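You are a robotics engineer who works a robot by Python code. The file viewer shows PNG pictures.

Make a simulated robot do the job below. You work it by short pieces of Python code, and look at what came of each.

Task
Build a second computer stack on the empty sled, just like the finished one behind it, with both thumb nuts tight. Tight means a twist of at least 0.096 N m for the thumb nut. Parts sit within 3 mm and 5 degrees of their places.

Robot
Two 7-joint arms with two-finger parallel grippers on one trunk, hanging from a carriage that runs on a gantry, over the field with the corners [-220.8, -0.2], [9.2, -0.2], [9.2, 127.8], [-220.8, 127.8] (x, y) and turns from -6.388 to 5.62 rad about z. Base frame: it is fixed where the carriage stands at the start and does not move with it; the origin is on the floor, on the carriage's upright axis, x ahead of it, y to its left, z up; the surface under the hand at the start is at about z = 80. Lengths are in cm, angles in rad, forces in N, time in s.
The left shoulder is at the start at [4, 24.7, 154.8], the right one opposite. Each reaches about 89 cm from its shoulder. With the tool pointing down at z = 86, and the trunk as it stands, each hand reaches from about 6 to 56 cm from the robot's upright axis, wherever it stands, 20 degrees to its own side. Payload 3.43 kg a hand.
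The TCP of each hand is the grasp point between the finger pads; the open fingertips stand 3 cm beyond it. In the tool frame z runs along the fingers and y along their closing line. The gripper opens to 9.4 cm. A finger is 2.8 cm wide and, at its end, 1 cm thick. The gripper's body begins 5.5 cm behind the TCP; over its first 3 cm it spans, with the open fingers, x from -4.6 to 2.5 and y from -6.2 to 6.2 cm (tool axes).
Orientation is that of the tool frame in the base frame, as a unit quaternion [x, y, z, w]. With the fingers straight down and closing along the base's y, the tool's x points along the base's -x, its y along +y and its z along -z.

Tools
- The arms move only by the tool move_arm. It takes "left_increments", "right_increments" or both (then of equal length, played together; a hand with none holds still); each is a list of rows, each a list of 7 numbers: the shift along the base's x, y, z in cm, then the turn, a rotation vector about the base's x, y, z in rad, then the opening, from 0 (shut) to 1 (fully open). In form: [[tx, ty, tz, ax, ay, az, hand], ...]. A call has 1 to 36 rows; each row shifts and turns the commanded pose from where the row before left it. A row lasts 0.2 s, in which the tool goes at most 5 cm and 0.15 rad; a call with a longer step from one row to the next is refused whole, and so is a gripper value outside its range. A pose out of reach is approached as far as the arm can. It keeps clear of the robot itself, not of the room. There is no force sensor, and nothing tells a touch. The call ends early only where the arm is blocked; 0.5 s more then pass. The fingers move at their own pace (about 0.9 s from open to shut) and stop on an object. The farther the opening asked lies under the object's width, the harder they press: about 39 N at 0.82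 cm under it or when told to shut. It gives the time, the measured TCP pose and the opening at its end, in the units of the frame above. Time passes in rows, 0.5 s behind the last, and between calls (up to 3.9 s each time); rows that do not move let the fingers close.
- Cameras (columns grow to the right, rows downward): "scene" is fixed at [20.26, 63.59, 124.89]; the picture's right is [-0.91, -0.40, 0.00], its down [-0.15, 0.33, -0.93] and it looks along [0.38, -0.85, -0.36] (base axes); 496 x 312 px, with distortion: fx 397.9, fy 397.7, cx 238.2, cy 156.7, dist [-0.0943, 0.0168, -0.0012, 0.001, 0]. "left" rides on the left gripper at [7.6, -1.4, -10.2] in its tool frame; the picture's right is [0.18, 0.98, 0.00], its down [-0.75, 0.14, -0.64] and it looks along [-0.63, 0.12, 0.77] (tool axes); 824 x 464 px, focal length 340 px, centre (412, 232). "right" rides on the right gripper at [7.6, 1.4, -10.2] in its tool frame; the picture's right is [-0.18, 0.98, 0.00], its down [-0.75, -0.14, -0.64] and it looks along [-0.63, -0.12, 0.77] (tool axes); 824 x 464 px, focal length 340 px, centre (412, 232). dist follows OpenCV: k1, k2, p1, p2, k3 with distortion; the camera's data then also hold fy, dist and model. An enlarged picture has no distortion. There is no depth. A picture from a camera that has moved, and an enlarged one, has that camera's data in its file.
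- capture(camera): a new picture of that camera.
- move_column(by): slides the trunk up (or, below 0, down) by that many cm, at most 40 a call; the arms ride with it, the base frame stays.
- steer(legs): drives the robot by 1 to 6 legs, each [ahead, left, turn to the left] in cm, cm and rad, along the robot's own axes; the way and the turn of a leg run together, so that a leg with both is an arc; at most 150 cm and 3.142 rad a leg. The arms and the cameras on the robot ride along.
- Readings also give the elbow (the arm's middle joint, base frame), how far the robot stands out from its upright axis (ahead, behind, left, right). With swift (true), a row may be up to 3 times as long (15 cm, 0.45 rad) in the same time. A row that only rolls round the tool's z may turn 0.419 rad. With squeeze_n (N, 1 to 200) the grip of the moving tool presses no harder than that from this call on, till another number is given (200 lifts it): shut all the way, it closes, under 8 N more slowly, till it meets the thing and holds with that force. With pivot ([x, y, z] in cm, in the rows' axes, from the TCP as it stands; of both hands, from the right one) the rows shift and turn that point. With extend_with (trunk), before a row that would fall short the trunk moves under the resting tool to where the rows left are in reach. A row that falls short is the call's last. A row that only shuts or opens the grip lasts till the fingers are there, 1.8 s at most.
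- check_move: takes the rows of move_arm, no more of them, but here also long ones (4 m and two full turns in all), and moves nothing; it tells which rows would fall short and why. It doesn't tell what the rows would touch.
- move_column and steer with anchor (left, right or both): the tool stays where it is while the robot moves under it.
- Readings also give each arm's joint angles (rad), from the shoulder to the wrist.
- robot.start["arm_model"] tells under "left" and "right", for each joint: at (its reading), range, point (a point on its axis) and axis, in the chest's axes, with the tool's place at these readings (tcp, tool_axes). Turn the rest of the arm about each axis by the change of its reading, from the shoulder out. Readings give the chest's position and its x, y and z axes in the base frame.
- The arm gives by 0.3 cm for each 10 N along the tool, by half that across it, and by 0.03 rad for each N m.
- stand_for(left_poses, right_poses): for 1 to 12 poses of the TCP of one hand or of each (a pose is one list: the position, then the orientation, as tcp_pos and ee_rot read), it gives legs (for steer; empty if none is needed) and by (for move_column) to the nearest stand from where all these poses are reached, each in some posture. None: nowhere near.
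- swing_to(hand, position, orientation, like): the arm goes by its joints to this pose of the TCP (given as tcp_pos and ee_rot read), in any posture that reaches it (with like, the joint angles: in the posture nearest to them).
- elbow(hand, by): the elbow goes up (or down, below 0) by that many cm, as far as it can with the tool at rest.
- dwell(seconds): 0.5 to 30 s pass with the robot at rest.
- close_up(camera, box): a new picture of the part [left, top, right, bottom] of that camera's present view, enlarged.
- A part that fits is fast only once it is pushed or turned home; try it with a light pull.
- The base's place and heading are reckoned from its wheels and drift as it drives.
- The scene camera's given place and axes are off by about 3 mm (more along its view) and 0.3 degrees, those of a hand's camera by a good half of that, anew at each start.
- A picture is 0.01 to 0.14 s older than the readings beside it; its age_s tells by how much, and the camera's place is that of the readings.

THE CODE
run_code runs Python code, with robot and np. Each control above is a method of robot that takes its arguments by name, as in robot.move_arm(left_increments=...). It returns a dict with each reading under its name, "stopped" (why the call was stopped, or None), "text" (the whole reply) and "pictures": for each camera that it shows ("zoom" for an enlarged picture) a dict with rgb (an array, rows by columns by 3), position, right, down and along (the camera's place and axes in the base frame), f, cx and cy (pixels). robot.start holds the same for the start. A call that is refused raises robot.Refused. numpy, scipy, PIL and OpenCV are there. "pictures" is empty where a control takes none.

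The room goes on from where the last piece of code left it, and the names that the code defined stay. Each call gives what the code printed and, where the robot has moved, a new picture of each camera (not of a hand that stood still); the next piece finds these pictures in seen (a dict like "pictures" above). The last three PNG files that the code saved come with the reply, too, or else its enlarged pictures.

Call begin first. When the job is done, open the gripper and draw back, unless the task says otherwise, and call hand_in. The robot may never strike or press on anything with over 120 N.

Request:
begin()

```text
The code runs in /workdir/runs/start0.
clock: 0.0
left_tcp_pos: [60.56, 21.37, 112.67]
left_ee_rot: [0.0, 1.0, 0.0, 0.0]
left_width: 9.38
left_joint angles: [0.557, -0.03, -0.07, 1.21, 0.061, -1.768, 0.014]
left_elbow: [24.8, 23.67, 127.84]
right_tcp_pos: [56.56, -23.8, 112.51]
right_ee_rot: [0.0, 1.0, 0.0, 0.0]
right_width: 9.4
right_joint angles: [0.48, -0.093, 0.243, 1.337, -0.733, -1.861, 0.538]
right_elbow: [22.38, -22.01, 126.37]
trunk travel left (down, up): [-78.1, 0.0]
robot x, y, heading: [-0.02, -0.07, -0.001]
stands out: [65.1, 9.4, 30.5, 33.4]
chest position: [-0.01, 0.08, 154.77]
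chest axes: [[1.0, 0.0, 0.0], [0.0, 1.0, 0.0], [0.0, 0.0, 1.0]]
at 0 s; pictures: scene, right, left
```

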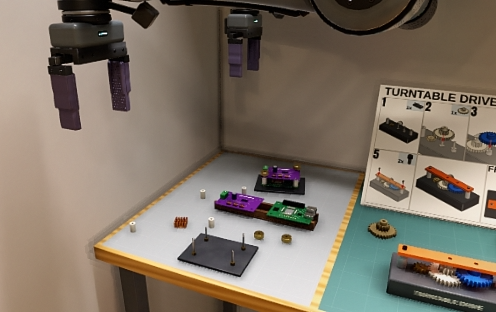

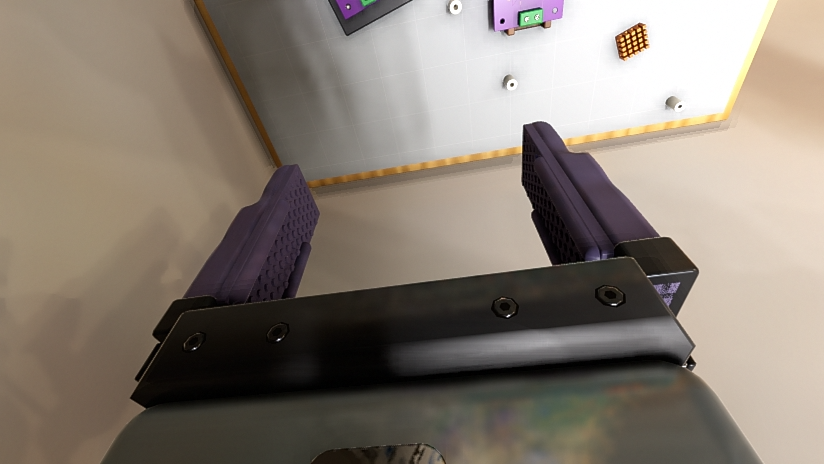

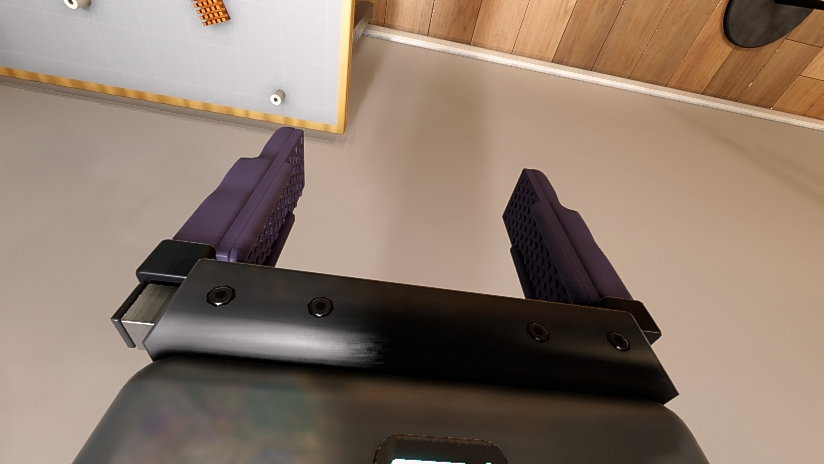

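```python
import json, time
print(robot.start.keys())
for k,v in robot.start['pictures'].items():
    print(k,{a:b for a,b in v.items() if a!='rgb'})
print(robot.start['arm_model'])
r=robot.close_up(camera='scene',box=[110,150,350,300])
print(r['text'])
print({a:b for a,b in r['pictures']['zoom'].items() if a!='rgb'}, r['pictures']['zoom']['rgb'].shape)
r=robot.close_up(camera='scene',box=[240,150,320,200])
r=robot.close_up(camera='scene',box=[205,180,325,240])
```

```text
dict_keys(['stopped', 'text', 'clock', 'left_tcp_pos', 'left_ee_rot', 'left_width', 'left_joint angles', 'left_elbow', 'right_tcp_pos', 'right_ee_rot', 'right_width', 'right_joint angles', 'right_elbow', 'trunk travel left (down, up)', 'robot x, y, heading', 'stands out', 'chest position', 'chest axes', 'pictures', 'arm_model'])
scene {'position': array([ 20.26,  63.59, 124.89]), 'right': array([-0.9145, -0.4046,  0.    ]), 'down': array([-0.1474,  0.3331, -0.9313]), 'along': array([ 0.3768, -0.8517, -0.3643]), 'f': 397.9, 'cx': 238.2, 'cy': 156.7, 'fy': 397.7, 'dist': array([-0.0943,  0.0168, -0.0012,  0.001 ,  0.    ]), 'model': 'radial', 'age_s': 0.087}
right {'position': array([ 48.88, -22.32, 122.77]), 'right': array([ 0.1848,  0.9828, -0.0016]), 'down': array([ 0.7533, -0.1406,  0.6424]), 'along': array([ 0.6311, -0.1199, -0.7663]), 'f': 339.6, 'cx': 412.0, 'cy': 232.0, 'age_s': 0.05}
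left {'position': array([ 52.82,  19.8 , 122.93]), 'right': array([-1.850e-01,  9.827e-01, -2.000e-04]), 'down': array([0.7531, 0.142 , 0.6424]), 'along': array([ 0.6314,  0.1187, -0.7663]), 'f': 339.6, 'cx': 412.0, 'cy': 232.0, 'age_s': 0.022}
{'left': {'at': [0.55763, -0.02897, -0.06912, 1.20934, 0.06196, -1.76784, 0.01326], 'range': [[-1.15192, 2.96706], [-0.40143, 2.56563], [-2.56563, 2.56563], [0.03491, 2.51327], [-1.46608, 1.46608], [-2.00713, 2.00713], [-3.00197, 3.00197]], 'point': [[4.0, 17.32, 0.0], [4.0, 24.62, 0.0], [9.38, 24.32, -8.62], [24.56, 23.42, -27.08], [52.85, 21.3, -24.61], [60.52, 21.19, -23.08], [60.52, 21.19, -28.58]], 'axis': [[0.0, -1.0, 0.0], [0.8485, 0.0, 0.5292], [-0.5289, 0.0289, 0.8482], [-0.0739, -0.9972, -0.0121], [-0.1957, 0.0026, 0.9807], [-0.0132, -0.9999, 0.0], [0.0, 0.0, 1.0]], 'slides': [False, False, False, False, False, False, False], 'tcp': [60.52, 21.19, -42.08], 'tool_axes': [[-1.0, 0.0, 0.0], [0.0, 1.0, 0.0], [0.0, 0.0, -1.0]]}, 'right': {'at': [0.48014, -0.09285, 0.24243, 1.33622, -0.73339, -1.85965, 0.53686], 'range': [[-1.15192, 2.96706], [-0.40143, 2.56563], [-2.56563, 2.56563], [0.03491, 2.51327], [-1.46608, 1.46608], [-2.00713, 2.00713], [-3.00197, 3.00197]], 'point': [[4.0, -17.32, 0.0], [4.0, -24.62, 0.0], [8.67, -23.68, -8.97], [22.3, -22.23, -28.58], [50.08, -27.74, -25.58], [56.52, -23.91, -23.36], [56.52, -23.91, -28.86]], 'axis': [[0.0, -1.0, 0.0], [-0.887, 0.0, -0.4618], [0.4599, 0.0926, -0.8831], [-0.1714, -0.9666, -0.1906], [0.2448, 0.1456, -0.9586], [0.5114, -0.8593, 0.0], [0.0, -0.0001, -1.0]], 'slides': [False, False, False, False, False, False, False], 'tcp': [56.52, -23.91, -42.36], 'tool_axes': [[-1.0, 0.0001, 0.0], [0.0001, 1.0, -0.0001], [0.0, -0.0001, -1.0]]}}
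2.02 times; it has an f, cx and cy of its own
{'position': array([ 20.26,  63.59, 124.89]), 'right': array([-0.9145, -0.4046,  0.    ]), 'down': array([-0.1474,  0.3331, -0.9313]), 'along': array([ 0.3768, -0.8517, -0.3643]), 'f': 804.5, 'cx': 265.5, 'cy': 13.9, 'age_s': 0.087} (312, 496, 3)
at 0 s; pictures: 002_zoom.png, 003_zoom.png, 004_zoom.png
```

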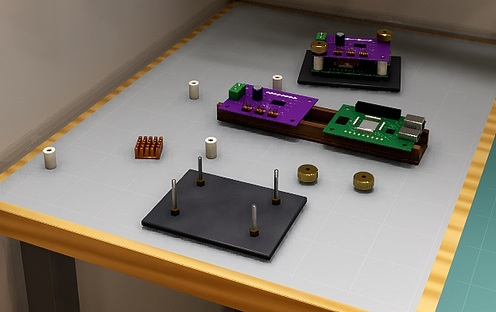

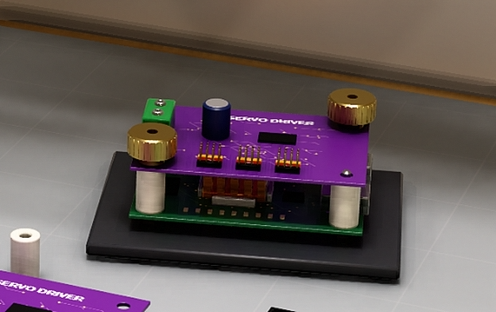

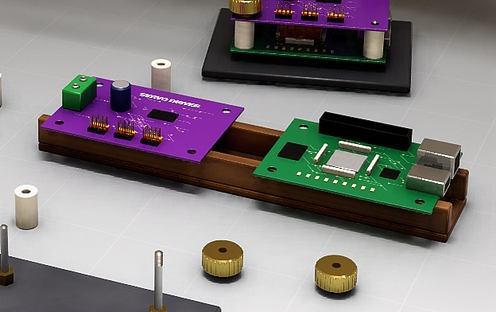

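```python
import cv2
from PIL import Image
from scipy.spatial.transform import Rotation as R
np.set_printoptions(precision=3,suppress=True,linewidth=160)
def ray(p,u,v):
    if 'dist' in p and p.get('dist') is not None:
        K=np.array([[p['f'],0,p['cx']],[0,p.get('fy',p['f']),p['cy']],[0,0,1.]])
        x,y=cv2.undistortPoints(np.array([[[u,v]]],float),K,np.array(p['dist']))[0,0]
    else:
        x=(u-p['cx'])/p['f'];y=(v-p['cy'])/p['f']
    d=np.array(p['along'])+x*np.array(p['right'])+y*np.array(p['down'])
    return np.array(p['position'],float),d/np.linalg.norm(d)
def onz(p,u,v,z):
    o,d=ray(p,u,v);return o+d*(z-o[2])/d[2]
def proj(p,X):
    X=np.atleast_2d(X)-p['position']
    z=X@p['along'];x=X@p['right']/z;y=X@p['down']/z
    if p.get('dist') is not None:
        k1,k2,p1,p2,k3=p['dist'];r2=x*x+y*y;g=1+k1*r2+k2*r2**2+k3*r2**3
        x,y=x*g+2*p1*x*y+p2*(r2+2*x*x),y*g+p1*(r2+2*y*y)+2*p2*x*y
    return np.stack([p['cx']+p['f']*x,p['cy']+p.get('fy',p['f'])*y],1)
def tri(obs):
    A=np.zeros((3,3));b=np.zeros(3);rs=[]
    for p,u,v in obs:
        o,d=ray(p,u,v);M=np.eye(3)-np.outer(d,d);A+=M;b+=M@o;rs.append((o,M))
    X=np.linalg.solve(A,b)
    return X,np.array([np.linalg.norm(M@(X-o)) for o,M in rs])
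S=robot.start['pictures']
for n,(u,v) in dict(sp1=(133,230),sp2=(211,226),sp3=(203,197),sp4=(244,193),hs=(181,224),nut1=(259,237),nut2=(287,241),sled=(217,257),fin=(280,186),purple=(237,207),green=(293,218),corner=(96,247),far=(221,152)).items():
    print(n,onz(S['scene'],u,v,80))
print(tri([(S['scene'],133,222),(S['right'],678,106),(S['left'],276,99)]))
print(tri([(S['scene'],203,190),(S['right'],511,85)]))
```

```text
sp1 [69.814  6.728 80.   ]
sp2 [55.491 -1.596 80.   ]
sp3 [ 63.587 -12.906  80.   ]
sp4 [ 55.221 -19.034  80.   ]
hs [61.812  0.35  80.   ]
nut1 [44.514 -1.757 80.   ]
nut2 [38.807 -2.638 80.   ]
sled [49.281  7.91  80.   ]
fin [ 48.22  -26.564  80.   ]
purple [ 53.849 -11.635  80.   ]
green [ 40.348 -11.984  80.   ]
corner [72.569 15.037 80.   ]
far [ 73.382 -42.906  80.   ]
(array([69.434,  6.476, 81.759]), array([0.308, 0.293, 0.043]))
(array([ 63.343, -13.245,  81.674]), array([0.344, 0.344]))
at 0 s; pictures: none, as the robot has not moved
```

```python
for u,v in [(380,28),(600,70),(815,118)]: print('baseboard',onz(S['left'],u,v,0))
print('table corners',onz(S['left'],344,133,80),onz(S['right'],730,120,80),onz(S['right'],290,190,80),onz(S['right'],195,0,80))
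for u,v in [(221,152),(222,100),(220,20)]:
    o,d=ray(S['scene'],u,v); print([ (o+d*(x-o[0])/d[0]) for x in (74,76,78,80)])
q=[0,1,0,0]
print(robot.stand_for(left_poses=[[69.4,6.5,83]+q,[49,8,83]+q,[40,-2,83]+q],right_poses=[[49,8,83]+q,[63,-13,83]+q,[40,-12,83]+q,[48,-26,90]+q])['text'])
print(robot.stand_for(right_poses=[[69.4,6.5,83]+q,[49,8,83]+q,[63,-13,83]+q,[40,-12,83]+q,[48,-26,90]+q])['text'])
print(robot.stand_for(left_poses=[[69.4,6.5,83]+q,[49,8,83]+q,[63,-13,83]+q,[40,-12,83]+q,[55,-19,83]+q])['text'])
```

```text
baseboard [73.779 13.484 -0.   ]
baseboard [72.268 87.974  0.   ]
baseboard [ 72.727 174.647   0.   ]
table corners [73.03  14.421 80.   ] [73.141 14.648 80.   ] [ 72.743 -45.375  80.   ] [ 48.823 -45.473  80.   ]
[array([ 74.   , -44.144,  79.478]), array([ 76.   , -48.153,  77.788]), array([ 78.   , -52.162,  76.098]), array([ 80.   , -56.172,  74.408])]
[array([ 74.   , -45.423,  96.325]), array([ 76.   , -49.48 ,  95.262]), array([ 78.   , -53.538,  94.199]), array([ 80.   , -57.595,  93.136])]
[array([ 74.   , -44.789, 120.217]), array([ 76.   , -48.822, 120.043]), array([ 78.   , -52.855, 119.869]), array([ 80.   , -56.889, 119.695])]
legs: [[9.21, 0.0, 0.0]]
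by: -30.0
legs: [[9.21, 15.0, 0.0], [0.0, 0.0, 0.262]]
by: -30.0
legs: [[9.21, 0.0, 0.0], [0.0, 0.0, -0.524]]
by: -30.0
at 0 s; pictures: scene
```

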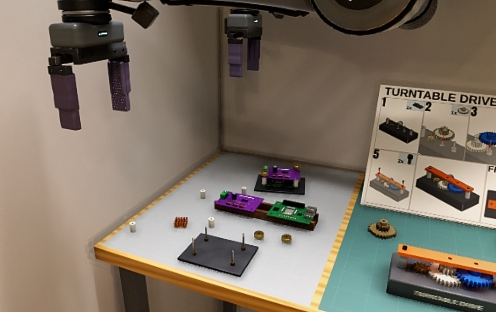

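```python
print(onz(S['scene'],360,205,80),onz(S['scene'],495,226,80))
o,d=ray(S['scene'],380,84)
for y in (-30,-35,-40,-45): print(o+d*(y-o[1])/d[1])
print('gear',onz(S['scene'],382,232,80),'turntable',onz(S['scene'],388,292,80),onz(S['scene'],495,311,80))
ST={}
def upd(r):
    for k in r:
        if k not in('text','pictures'): ST[k]=r[k]
    if r.get('stopped'): print('STOPPED:',r['stopped'])
    return r
upd(robot.start)
def pose(h): return np.array(ST[h+'_tcp_pos'],float),R.from_quat(ST[h+'_ee_rot'])
def show():
    for h in('left','right'):
        p,r=pose(h);print(h,p,'z',r.as_matrix()[:,2],'y',r.as_matrix()[:,1],'w',ST[h+'_width'],'elb',ST[h+'_elbow'],'q',ST[h+'_joint angles'])
    print('t',ST['clock'],'chest',ST['chest position'],'base',ST['robot x, y, heading'])
DOWN=R.from_quat([0,1,0,0])
def ori(yaw=0,tilt=0,roll=0):
    # yaw about base z (deg); tilt>0: fingers point toward +x (ahead); roll about x
    return R.from_euler('z',yaw,degrees=True)*R.from_euler('x',roll,degrees=True)*R.from_euler('y',-tilt,degrees=True)*DOWN
print(ori(0,20).as_matrix())
rows=[[-14/5,0,-0,0,0,0,1]]*5
r=upd(robot.move_arm(left_increments=[[-14/5,-2,-0,0,0,0,1]]*5,right_increments=[[-2,0,0,0,0,0,1]]*5));print(r['text'])
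```

```text
[ 27.394 -24.175  80.   ] [ -2.013 -25.761  80.   ]
[ 26.774 -30.    107.944]
[ 27.122 -35.    107.039]
[ 27.47  -40.    106.134]
[ 27.818 -45.    105.229]
gear [ 21.326 -13.707  80.   ] turntable [18.484  5.539 80.   ] [ 1.859  4.026 80.   ]
[[-0.94   0.     0.342]
 [ 0.     1.     0.   ]
 [-0.342  0.    -0.94 ]]
clock: 1.3
left_tcp_pos: [55.03, 17.18, 112.86]
left_ee_rot: [-0.001, 1.0, 0.001, 0.001]
left_width: 9.38
left_joint angles: [0.398, -0.087, -0.061, 1.447, -0.208, -1.854, 0.29]
left_elbow: [19.7, 21.71, 125.29]
right_tcp_pos: [54.15, -23.81, 112.39]
right_ee_rot: [0.0, 1.0, 0.0, 0.0]
right_width: 9.4
right_joint angles: [0.41, -0.131, 0.274, 1.45, -0.75, -1.904, 0.518]
right_elbow: [20.4, -21.12, 125.41]
right hand out of reach, approached as far as the arm can: row 2 (row 2: the arm would meet the robot's body; short by 1.6 cm and 0.0 rad)
left joints allow a turn about the tool's z of: [0.0, -3.665]
right joints allow a turn about the tool's z of: [3.84, 0.0]
trunk travel left (down, up): [-78.1, 0.0]
robot x, y, heading: [-0.02, -0.07, -0.001]
stands out: [59.9, 9.4, 30.8, 33.3]
chest position: [-0.01, 0.09, 154.75]
chest axes: [[1.0, 0.0, 0.0], [0.0, 1.0, 0.0001], [0.0, -0.0001, 1.0]]
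at 1 s; pictures: scene, right, left
```

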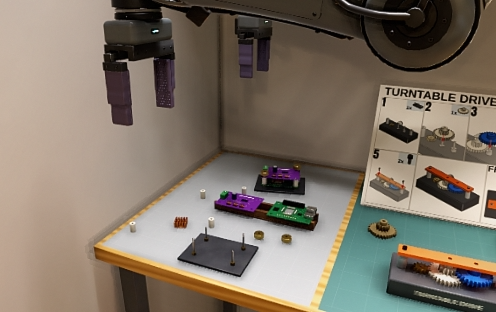

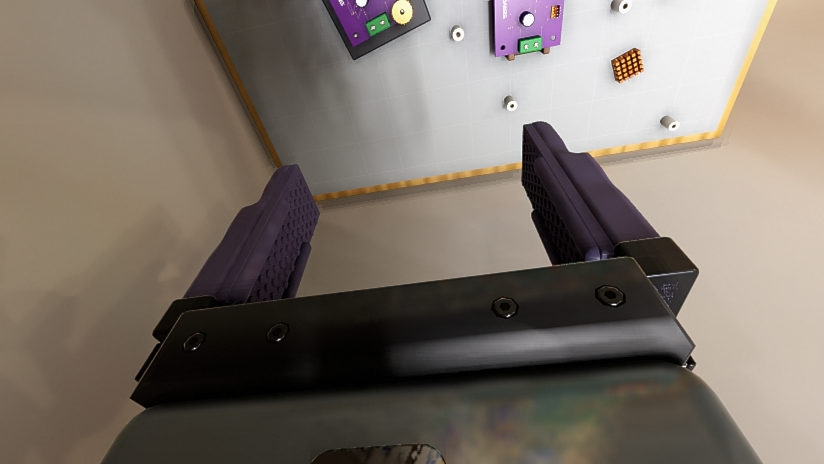

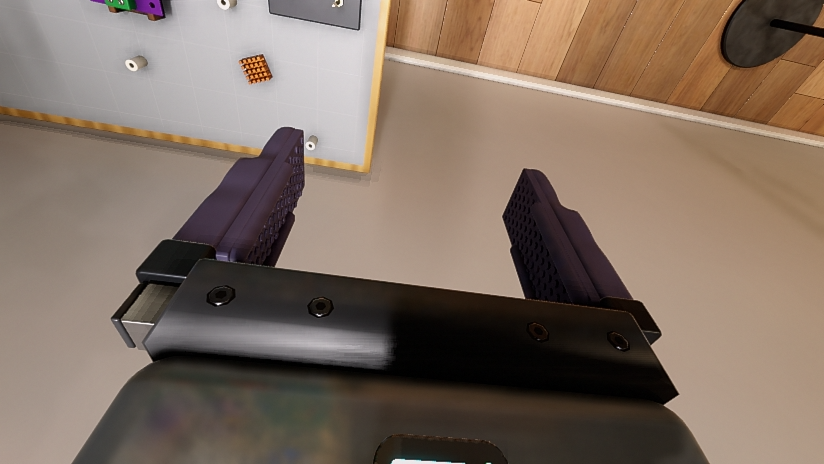

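```python
GR={'left':1.0,'right':1.0}
def mkrows(h,pos=None,rot=None,g=None,step=3.0,astep=0.12,n=None):
    p0,r0=pose(h)
    dp=np.zeros(3) if pos is None else np.array(pos,float)-p0
    dr=np.zeros(3) if rot is None else (rot*r0.inv()).as_rotvec()
    if n is None: n=int(max(1,np.ceil(np.linalg.norm(dp)/step),np.ceil(np.linalg.norm(dr)/astep)))
    if g is None: g=GR[h]
    return [list(map(float,list(dp/n)+list(dr/n)+[g]))]*n
def mv(h,rows,verbose=False,**kw):
    out=None
    for i in range(0,len(rows),36):
        out=upd(robot.move_arm(**{h+'_increments':rows[i:i+36]},**kw))
        GR[h]=rows[i:i+36][-1][6]
        for l in out['text'].split('\n'):
            if verbose or 'out of reach' in l or 'block' in l or 'short' in l: print(l)
        if out.get('stopped') or 'out of reach' in out['text']: break
    return out
def goto(h,pos=None,rot=None,g=None,step=3.0,astep=0.12,n=None,**kw):
    return mv(h,mkrows(h,pos,rot,g,step,astep,n),**kw)
def chk(h,pos=None,rot=None):
    r=robot.check_move(**{h+'_increments':mkrows(h,pos,rot)});print(r['text']);return r
chk('right',[50,-24,96],ori());chk('left',[52,8,96],ori())
chk('right',[44,-24,94],ori());chk('left',[44,8,94],ori())
```

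```text
every row is in reach
every row is in reach
every row is in reach
every row is in reach
at 1 s; pictures: scene
```

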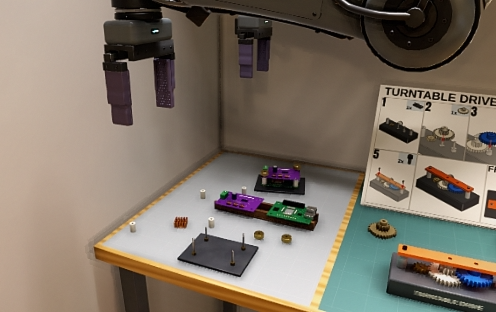

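```python
goto('right',[50,-26,96],ori());goto('left',[50,8,96],ori());show()
```

```text
left [49.68  8.05 96.05] z [ 0.     0.002 -1.   ] y [0.    1.    0.002] w 9.38 elb [16.88, 20.41, 123.31] q [0.302, -0.089, -0.335, 1.105, -0.105, -1.419, 0.45]
right [ 50.14 -26.01  95.78] z [ 0.  0. -1.] y [0. 1. 0.] w 9.4 elb [15.87, -28.34, 123.27] q [0.271, 0.112, 0.016, 1.157, -0.637, -1.398, 0.586]
t 4.7 chest [-0.01, 0.08, 154.76] base [-0.02, -0.07, -0.001]
at 5 s; pictures: scene, right, left
```

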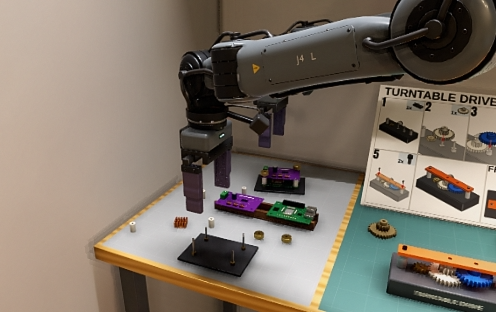

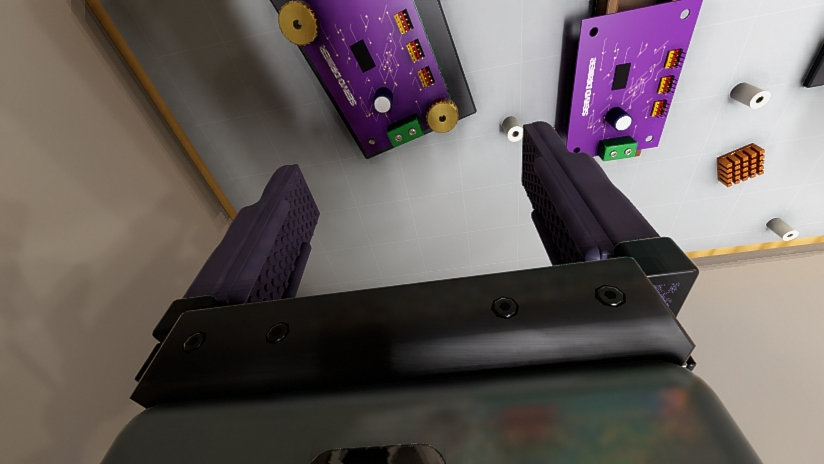

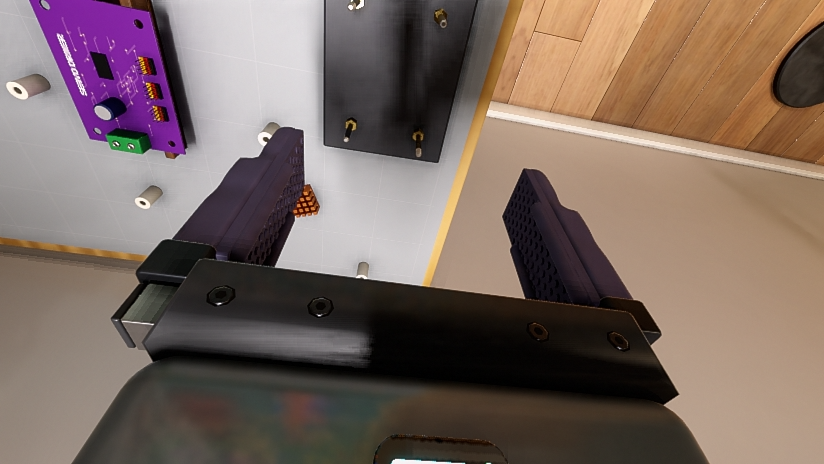

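```python
PIC={}
def cap(h,name=None):
    r=robot.capture(camera=h);p=r['pictures'][h]
    if name: PIC[name]=p
    return p
def zoom(h,box,name=None):
    r=robot.close_up(camera=h,box=[int(round(b)) for b in box]);p=r['pictures']['zoom']
    if name: PIC[name]=p
    return p
def zoomat(h,X,mag=4,name=None,p=None):
    p=p or cap(h);H,W=p['rgb'].shape[:2]
    u,v=proj(p,np.array(X,float))[0];w=W/mag;hh=H/mag
    l=np.clip(u-w/2,0,W-w);t=np.clip(v-hh/2,0,H-hh)
    return zoom(h,[l,t,l+w,t+hh],name)
def save(p,fn):
    Image.fromarray(p['rgb'] if isinstance(p,dict) else p).save(fn)
goto('right',[42,-27,93],ori());goto('left',[43,8,92],ori());show()
cap('right','r1');cap('left','l1')
zoomat('right',[48,-27,82],2.2,'r1z');zoomat('left',[49,8,81],2.2,'l1z')
```

```text
left [43.18  7.98 91.94] z [ 0.002  0.    -1.   ] y [0. 1. 0.] w 9.38 elb [11.66, 22.03, 121.66] q [0.138, -0.042, -0.407, 1.215, -0.073, -1.354, 0.482]
right [ 41.89 -26.8   93.06] z [ 0.  0. -1.] y [0. 1. 0.] w 9.4 elb [8.19, -29.03, 120.91] q [0.033, 0.129, 0.04, 1.368, -0.665, -1.363, 0.609]
t 6.9 chest [0.0, 0.08, 154.76] base [-0.02, -0.07, -0.001]
at 7 s; pictures: scene, right, left, 024_zoom.png, 026_zoom.png
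```

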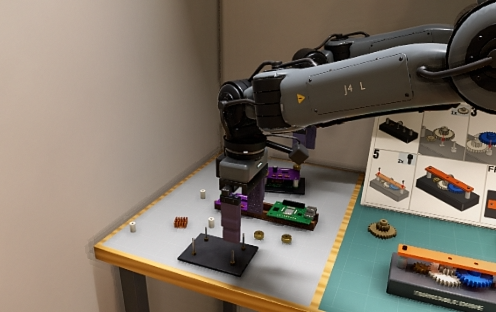

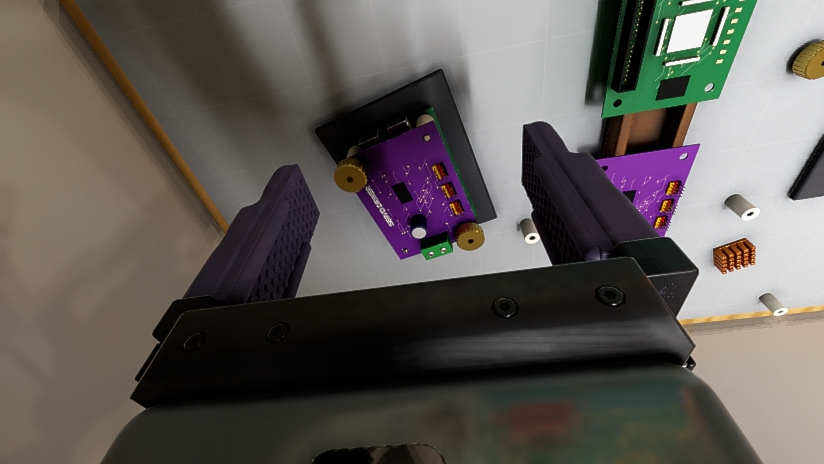

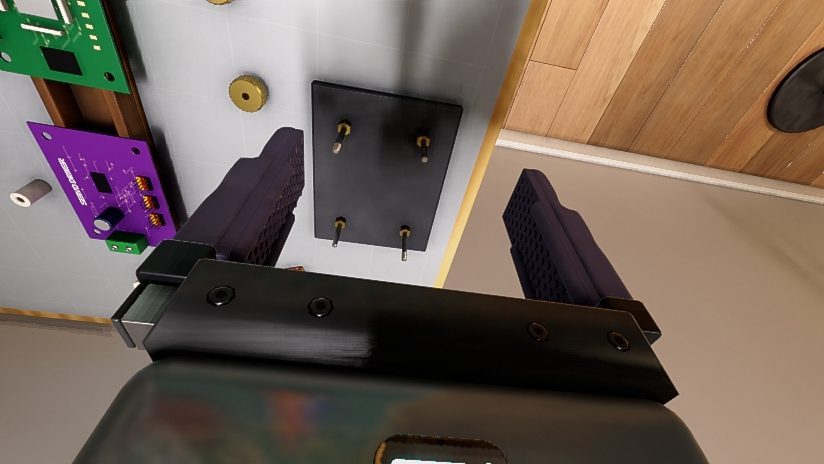

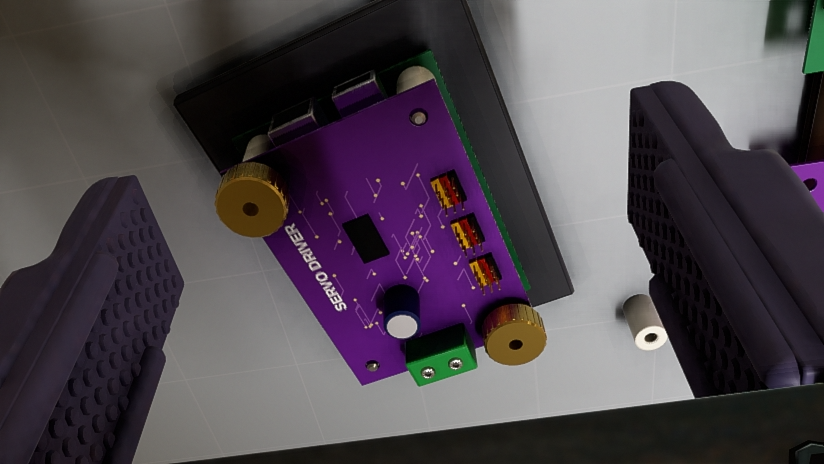

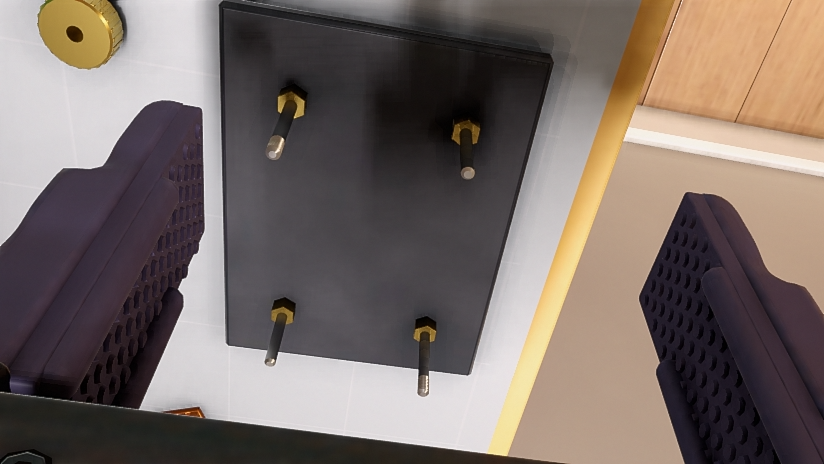

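```python
a=zoom('left',[310,105,447,182],'l1a');b=zoom('left',[310,200,447,277],'l1b')
c=zoom('right',[320,100,470,200],'r1a')
print({k:v for k,v in a.items() if k!='rgb'})
```

```text
{'position': array([ 35.57,   6.42, 102.19]), 'right': array([-0.186,  0.983,  0.001]), 'down': array([0.752, 0.142, 0.644]), 'along': array([ 0.632,  0.12 , -0.765]), 'f': 2042.6, 'cx': 613.5, 'cy': 764.3, 'age_s': 0.043}
at 7 s; pictures: 028_zoom.png, 029_zoom.png, 030_zoom.png
```

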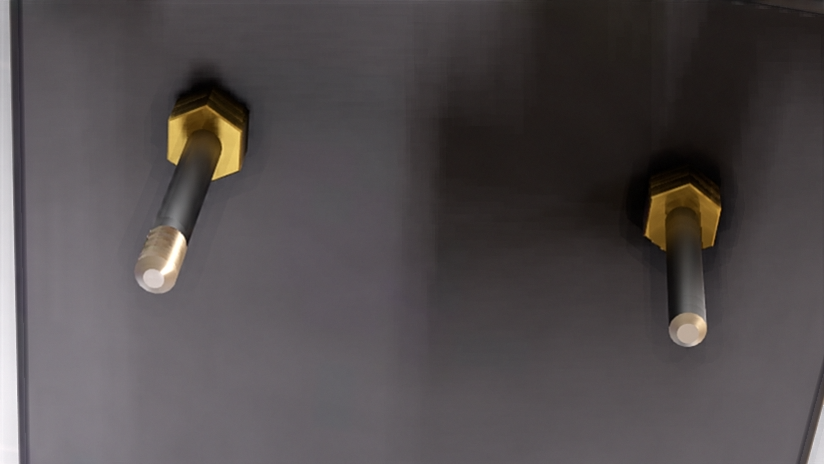

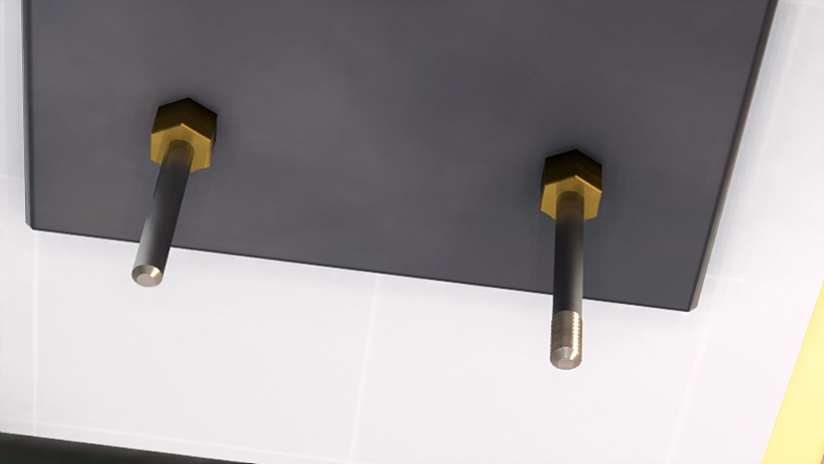

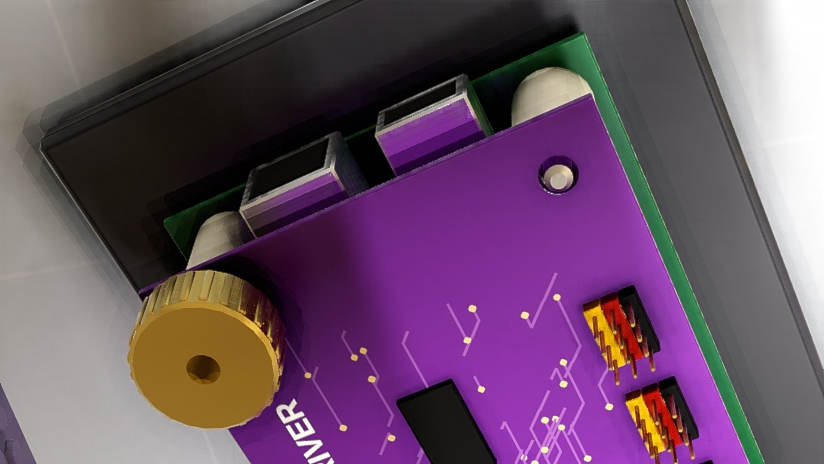

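```python
goto('left',[45,22,97],ori());goto('right',[36,-12,93],ori());show()
cap('right','r2')
zoomat('right',[41,-12,82],2.5,'r2z');zoomat('right',[53,-12,82],3,'r2y');zoomat('right',[41,-2,81],3,'r2x')
```

```text
left [45.01 22.13 96.89] z [ 0.  0. -1.] y [0. 1. 0.] w 9.38 elb [9.35, 25.13, 121.3] q [0.068, 0.014, -0.03, 1.443, -0.25, -1.51, 0.278]
right [ 35.76 -12.18  93.23] z [ 0.    -0.002 -1.   ] y [ 0.     1.    -0.002] w 9.4 elb [4.25, -26.9, 120.85] q [-0.073, 0.105, -0.356, 1.525, -0.442, -1.405, 0.801]
t 10.2 chest [0.0, 0.07, 154.75] base [-0.02, -0.07, -0.001]
at 10 s; pictures: scene, right, left, 035_zoom.png, 037_zoom.png, 039_zoom.png
```

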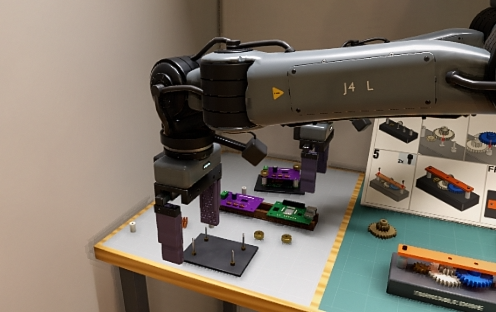

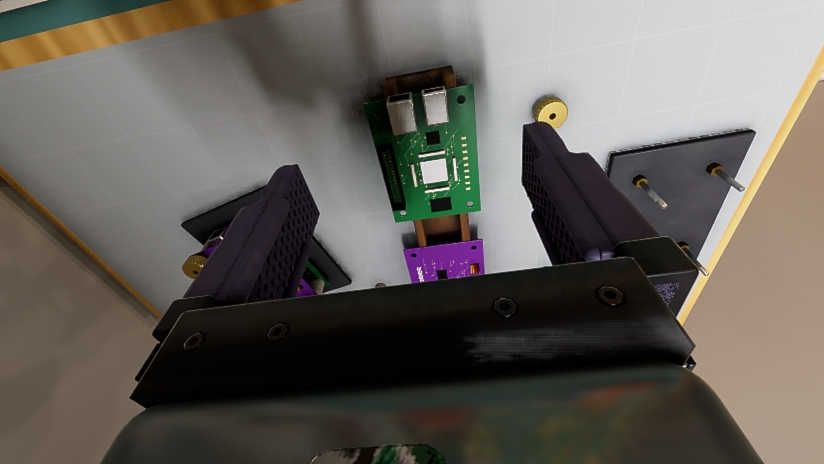

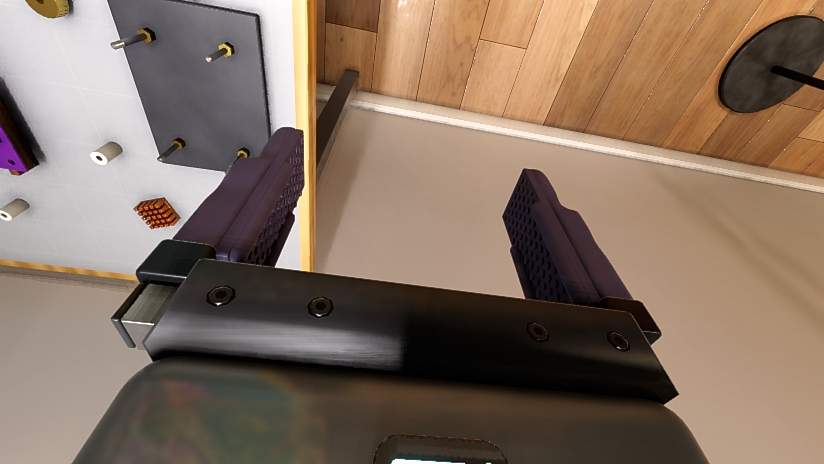

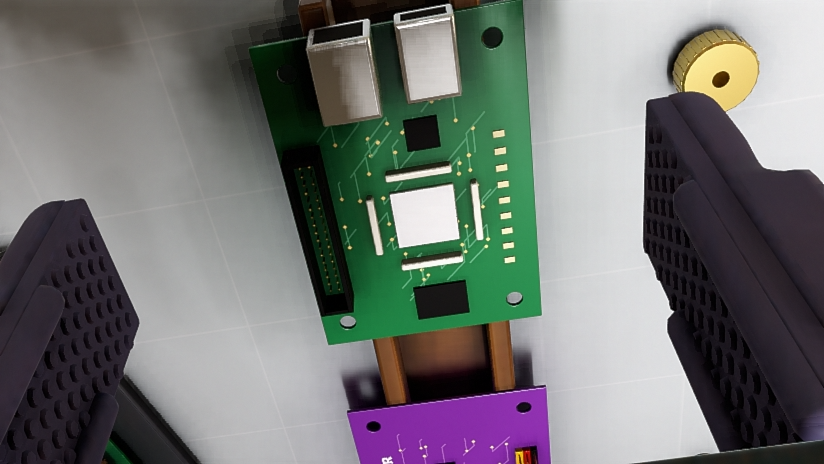

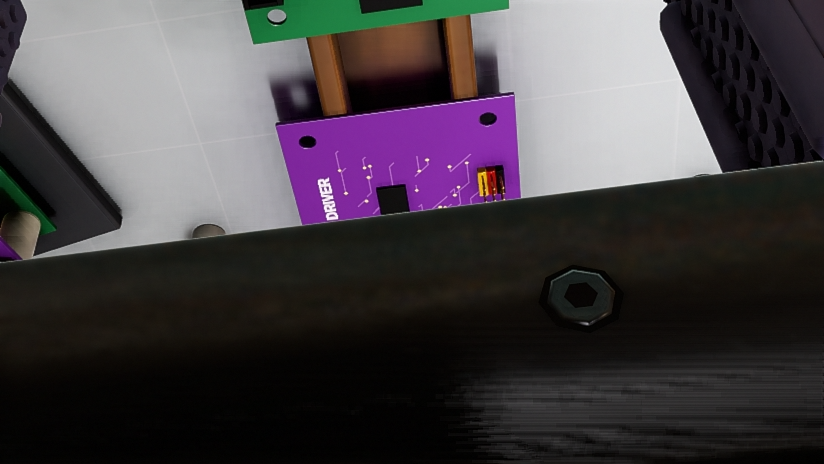

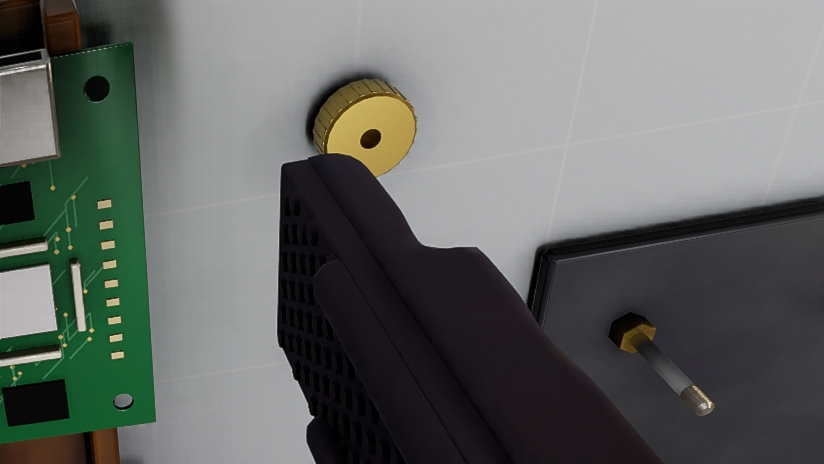

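```python
P=PIC
print('G far -y',tri([(P['r2z'],348,321),(P['r1'],618,103)]))
print('G far +y',tri([(P['r2z'],514,298),(P['r1'],709,88),(P['l1'],109,76)]))
print('P near +y',tri([(P['r2z'],524,407),(P['r1'],682,156),(P['l1'],130,151)]))
print('P near -y',tri([(P['r2z'],373,426),(P['l1'],47,135)]))
print('A tip',tri([(P['l1a'],153,278),(P['r2x'],704,408)]))
for n,(pp,u,v,z) in dict(Gn_p=('r2z',492,37,81.8),Gn_m=('r2z',286,73,81.8),Gf_p=('r2z',514,298,81.8),Gf_m=('r2z',348,321,81.8),Pf_m=('l1',91,232,81.8),nut1=('l1',245,96,81),nut2=('r2x',370,138,81),Ah=('l1a',203,147,81.1),Bh=('l1a',683,222,81.1),Ch=('l1b',181,149,81.1),Dh=('l1b',571,200,81.1),A=('l1a',153,278,83.7),B=('l1a',688,333,83.2),C=('l1b',146,280,83.2),D=('l1b',565,364,83.7)).items():
    print(n,onz(P[pp],u,v,z))
```

```text
G far -y (array([ 43.6  , -14.364,  82.51 ]), array([0.114, 0.114]))
G far +y (array([43.944, -9.095, 82.191]), array([0.212, 0.134, 0.152]))
P near +y (array([48.446, -9.249, 82.332]), array([0.144, 0.076, 0.197]))
P near -y (array([ 48.84 , -14.611,  81.696]), array([0.036, 0.036]))
A tip (array([45.1  ,  3.828, 84.255]), array([0.125, 0.125]))
Gn_p [35.922 -9.151 81.8  ]
Gn_m [ 35.85  -14.472  81.8  ]
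Gf_p [44.061 -9.236 81.8  ]
Gf_m [ 43.983 -14.512  81.8  ]
Pf_m [ 57.072 -15.105  81.8  ]
nut1 [44.315 -2.273 81.   ]
nut2 [38.447 -3.162 81.   ]
Ah [45.287  3.779 81.1  ]
Bh [45.173  9.031 81.1  ]
Ch [53.308  3.957 81.1  ]
Dh [53.225  9.188 81.1  ]
A [45.534  3.7   83.7  ]
B [45.405  9.076 83.2  ]
C [53.758  3.879 83.2  ]
D [53.756  9.244 83.7  ]
at 10 s; pictures: none, as the robot has not moved
```

```python
def camR(p):
    M=np.stack([p['right'],p['down'],p['along']],1);U,_,Vt=np.linalg.svd(M);return U@Vt
# nominal mounts from start pictures
NOM={}
for h,s in(('left',-1),('right',1)):
    p=S[h];Rt=DOWN.as_matrix();NOM[h]=(np.array([7.6,1.4*s,-10.2]),Rt.T@camR(p))
    print(h,Rt.T@(p['position']-np.array(robot.start[h+'_tcp_pos'])),'\n',NOM[h][1])
    p=cap(h);pp,rr=pose(h);print(rr.as_matrix().T@(p['position']-pp),'\n',rr.as_matrix().T@camR(p))
def rect(p,X,half=1.0,res=0.01,Rm=None):
    n=int(round(2*half/res))+1;a=np.linspace(-half,half,n)
    # image: columns +y, rows +x  (as the hand cameras see it)
    gx,gy=np.meshgrid(a,a,indexing='ij');D=np.stack([gx.ravel(),gy.ravel(),0*gx.ravel()],1)
    if Rm is not None: D=D@Rm.T
    uv=proj(p,np.array(X)+D).astype(np.float32).reshape(n,n,2)
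    return cv2.remap(p['rgb'],uv[...,0]-0.5,uv[...,1]-0.5,cv2.INTER_CUBIC)
def lookpose(h,X,dist,rot,uv=(412,130)):
    t,Rc=NOM[h];d=Rc@np.array([(uv[0]-412)/340,(uv[1]-232)/340,1]);d/=np.linalg.norm(d)
    return np.array(X)-rot.apply(t+dist*d)
for yaw,tilt,roll in[(0,0,0),(30,0,0),(-30,0,0),(60,0,0),(0,-20,0),(0,15,0),(0,0,20),(0,0,-20)]:
    rot=ori(yaw,tilt,roll);p=lookpose('right',[44,-6,82],24,rot);print(yaw,tilt,roll,p,end=' ');chk('right',p,rot)
```

```text
left [  7.74  -1.57 -10.26] 
 [[ 0.185 -0.753 -0.631]
 [ 0.983  0.142  0.119]
 [ 0.    -0.642  0.766]]
[  7.69  -1.46 -10.23] 
 [[ 0.184 -0.754 -0.631]
 [ 0.983  0.142  0.117]
 [ 0.002 -0.642  0.767]]
right [  7.68   1.48 -10.26] 
 [[-0.185 -0.753 -0.631]
 [ 0.983 -0.141 -0.12 ]
 [ 0.002 -0.642  0.766]]
[  7.61    1.399 -10.273] 
 [[-0.186 -0.753 -0.631]
 [ 0.983 -0.142 -0.12 ]
 [ 0.    -0.643  0.766]]
0 0 0 [42.287 -5.613 93.847] every row is in reach
30 0 0 [42.323 -6.522 93.847] every row is in reach
-30 0 0 [42.71  -4.808 93.847] every row is in reach
60 0 0 [42.808 -7.29  93.847] every row is in reach
0 -20 0 [46.442 -5.613 93.719] every row is in reach
0 15 0 [39.279 -5.613 93.   ] every row is in reach
0 0 20 [42.287 -9.688 93.265] every row is in reach
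0 0 -20 [42.287 -1.585 93.   ] every row is in reach
at 10 s; pictures: scene
```

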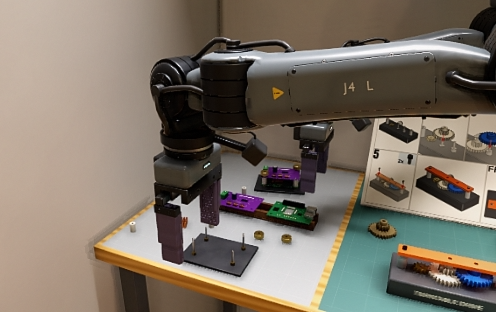

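```python
FE=dict(nut1=([44.3,-2.2,81.0],0.7),nut2=([38.45,-3.1,81.0],0.7),Gfp=([43.95,-9.15,82.1],0.5),Gnp=([35.9,-9.1,82.1],0.5),Gfm=([43.9,-14.4,82.1],0.45),Gpad=([41.5,-9.5,82.1],0.6),Pnp=([48.5,-9.3,82.1],0.5),Pnm=([48.6,-14.6,82.1],0.5),A=([45.3,3.8,84.0],0.12),B=([45.2,9.1,83.5],0.12),C=([53.5,3.9,83.5],0.12),D=([53.5,9.2,84.0],0.12),sp2=([55.1,-1.8,81.7],0.4),sp3=([63.3,-13.2,81.7],0.4),sp4=([55,-19.3,81.7],0.4))
VIEWS=[]
def visible(h,p,X):
    u,v=proj(p,np.array(X,float))[0]
    if not(10<u<814 and 10<v<300) or (np.array(X)-p['position'])@p['along']<3: return False
    if h=='left': u=824-u
    if v>292-(u-290)*0.115-8: return False
    return True
def gather(h,names=None):
    p=cap(h);V=dict(h=h,p=p,tcp=pose(h),q=list(ST[h+'_joint angles']),z={})
    for n in (names or FE):
        X=FE[n][0]
        if visible(h,p,X): V['z'][n]=zoomat(h,X,5,p=p)
    VIEWS.append(V);return V
t0=time.time()
for yaw,tilt,roll,X,d in[(0,0,0,[44,-6,82],24),(0,-20,0,[44,-6,82],22),(30,0,0,[44,-6,82],22),(60,0,0,[44,-6,82],24),(0,0,20,[44,-6,82],23),(-30,0,0,[46,-6,82],22),(0,-10,-20,[44,-6,82],24),(0,-25,0,[48,-6,82],30)]:
    rot=ori(yaw,tilt,roll);p=lookpose('right',X,d,rot);goto('right',p,rot);V=gather('right');print(pose('right')[0]-p,list(V['z']),time.time()-t0)
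show()
mos=np.vstack([np.hstack([cv2.resize(V['p']['rgb'],(412,232),interpolation=cv2.INTER_AREA) for V in VIEWS[i:i+4]]) for i in(0,4)]);save(mos,'m.png')
```

```text
[0.233 0.113 0.023] ['nut1', 'nut2', 'Gfp', 'Gfm', 'Gpad', 'Pnp', 'Pnm', 'A', 'B', 'C', 'D', 'sp2', 'sp4'] 10.489926099777222
[-0.153 -0.048  0.063] ['nut1', 'nut2', 'Gfp', 'Gfm', 'Gpad', 'Pnp', 'Pnm', 'A', 'B'] 18.627495050430298
[ 0.141  0.032 -0.16 ] ['nut1', 'nut2', 'Gfp', 'Gfm', 'Gpad', 'Pnp', 'Pnm', 'A', 'B', 'sp2', 'sp4'] 28.342853307724
[ 0.022 -0.11  -0.017] ['nut1', 'nut2', 'Gfp', 'Gfm', 'Gpad', 'Pnp', 'Pnm', 'A', 'sp2', 'sp3', 'sp4'] 38.046876430511475
[-0.125 -0.026 -0.116] ['nut1', 'nut2', 'Gfp', 'Gfm', 'Gpad', 'Pnp', 'Pnm', 'A', 'B', 'C', 'D', 'sp2'] 49.00158643722534
[-0.077 -0.055  0.16 ] ['nut1', 'Gfp', 'Gnp', 'Gfm', 'Gpad', 'Pnp', 'Pnm', 'C', 'D', 'sp2'] 57.748193979263306
[ 0.19   0.124 -0.021] ['nut1', 'nut2', 'Gfp', 'Gfm', 'Gpad', 'Pnp', 'Pnm', 'A', 'B', 'sp4'] 67.01787662506104
[-0.043  0.096  0.03 ] ['nut1', 'Gfp', 'Gfm', 'Gpad', 'Pnp', 'Pnm', 'A', 'B', 'C', 'D', 'sp2', 'sp4'] 78.04748320579529
left [45.1  22.19 96.99] z [ 0.  0. -1.] y [0. 1. 0.] w 9.38 elb [9.32, 25.21, 121.01] q [0.068, 0.014, -0.031, 1.443, -0.25, -1.51, 0.278]
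right [51.63 -5.07 99.47] z [-0.42   0.004 -0.908] y [0.003 1.    0.003] w 9.4 elb [30.75, -16.1, 135.88] q [0.86, -0.248, -0.08, 0.211, -0.232, -1.51, 0.494]
t 22.4 chest [-0.01, 0.08, 154.76] base [-0.03, -0.07, -0.001]
at 22 s; pictures: scene, right, m.png
```

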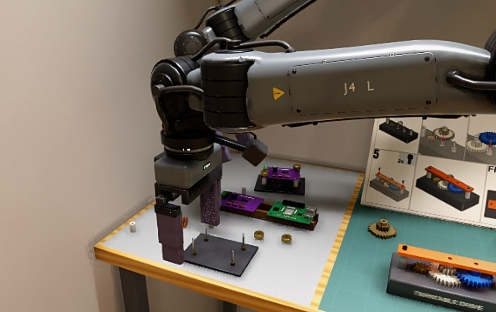

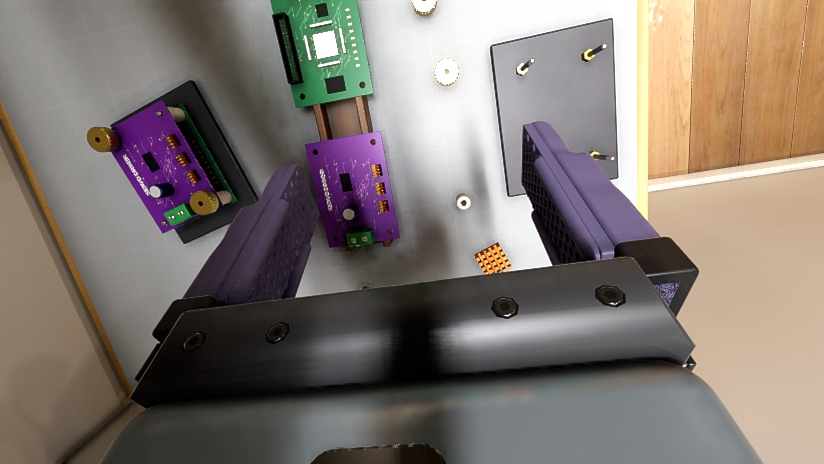

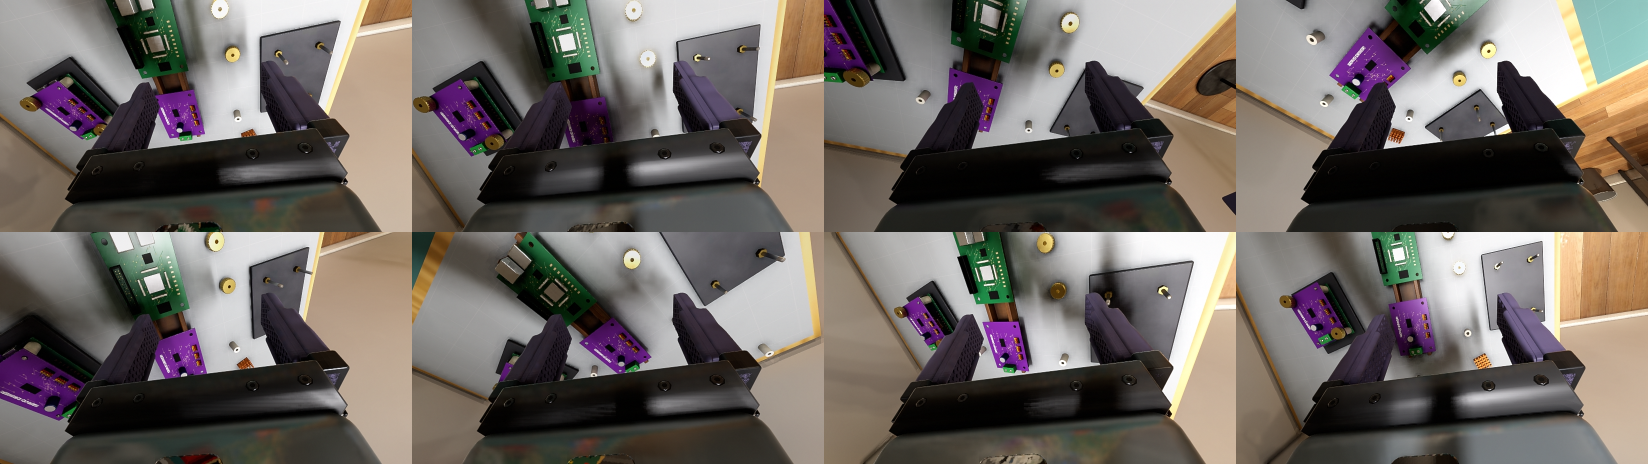

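```python
goto('right',[50,-29,100],ori())
LV=[(0,0,0,[44,-2,82],24),(0,-20,0,[44,-2,82],21),(-30,0,0,[45,-2,82],22),(-60,0,0,[46,-2,82],24),(0,0,-20,[46,4,82],23),(30,0,0,[48,2,82],22),(0,-10,15,[46,2,82],24),(0,-15,0,[49,4,82],26)]
for yaw,tilt,roll,X,d in LV:
    rot=ori(yaw,tilt,roll);p=lookpose('left',X,d,rot);print(p,end=' ');c=chk('left',p,rot)
    if 'every row' not in c['text']: continue
    goto('left',p,rot);V=gather('left');print(pose('left')[0]-p,list(V['z']))
show()
```

```text
[42.28  -2.35  93.847] every row is in reach
[-0.04  -0.23   0.063] ['nut1', 'nut2', 'Gfp', 'Gfm', 'Gpad', 'Pnp', 'Pnm', 'A', 'B', 'C', 'D', 'sp2', 'sp4']
[46.587 -2.131 90.733] left hand would fall short: row 3 (row 3: the arm is stretched; short by 1.6 cm and 0.087 rad; the last pose is in reach with the trunk moved by -15.0 cm; with extend_with the robot looks for a place from which the rows are in reach)
[44.081 -1.705 92.01 ] every row is in reach
[-0.011  0.095 -0.25 ] ['nut1', 'nut2', 'Gfp', 'Gnp', 'Gfm', 'Gpad', 'Pnp', 'Pnm', 'A', 'B', 'C', 'D', 'sp2']
[44.837 -0.685 93.847] every row is in reach
[-0.147  0.095  0.063] ['nut1', 'nut2', 'Gfp', 'Gnp', 'Gfm', 'Gpad', 'Pnp', 'Pnm', 'A', 'C', 'D', 'sp2']
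[44.668  7.478 92.364] every row is in reach
[0.172 0.102 0.196] ['nut1', 'Gfp', 'Gfm', 'Pnp', 'Pnm', 'A', 'B', 'C', 'D', 'sp2', 'sp3', 'sp4']
[47.285  1.352 92.01 ] every row is in reach
[ 0.065 -0.012 -0.2  ] ['nut1', 'A', 'B', 'C', 'D', 'sp2', 'sp3']
[46.363 -1.435 93.467] left hand would fall short: row 5 (row 5: the arm would meet the robot's body; short by 0.7 cm and 0.122 rad; the last pose is in reach with the trunk moved by -15.0 cm; with extend_with the robot looks for a place from which the rows are in reach)
[50.13   3.504 95.864] every row is in reach
[-0.2    0.016 -0.094] ['nut1', 'Gfp', 'Pnp', 'Pnm', 'A', 'B', 'C', 'D', 'sp2', 'sp4']
left [49.93  3.52 95.77] z [-0.256  0.006 -0.967] y [0.003 1.    0.006] w 9.38 elb [25.51, 16.5, 129.88] q [0.62, -0.216, -0.244, 0.555, -0.389, -1.443, 0.705]
right [ 49.95 -29.2   99.66] z [-0.    -0.002 -1.   ] y [ 0.002  1.    -0.002] w 9.4 elb [15.4, -27.39, 122.64] q [0.253, 0.068, 0.18, 1.288, -0.682, -1.541, 0.492]
t 35.5 chest [-0.09, 0.17, 154.68] base [-0.02, -0.07, -0.001]
at 35 s; pictures: scene, right, left, 242_zoom.png, 243_zoom.png, 244_zoom.png
```

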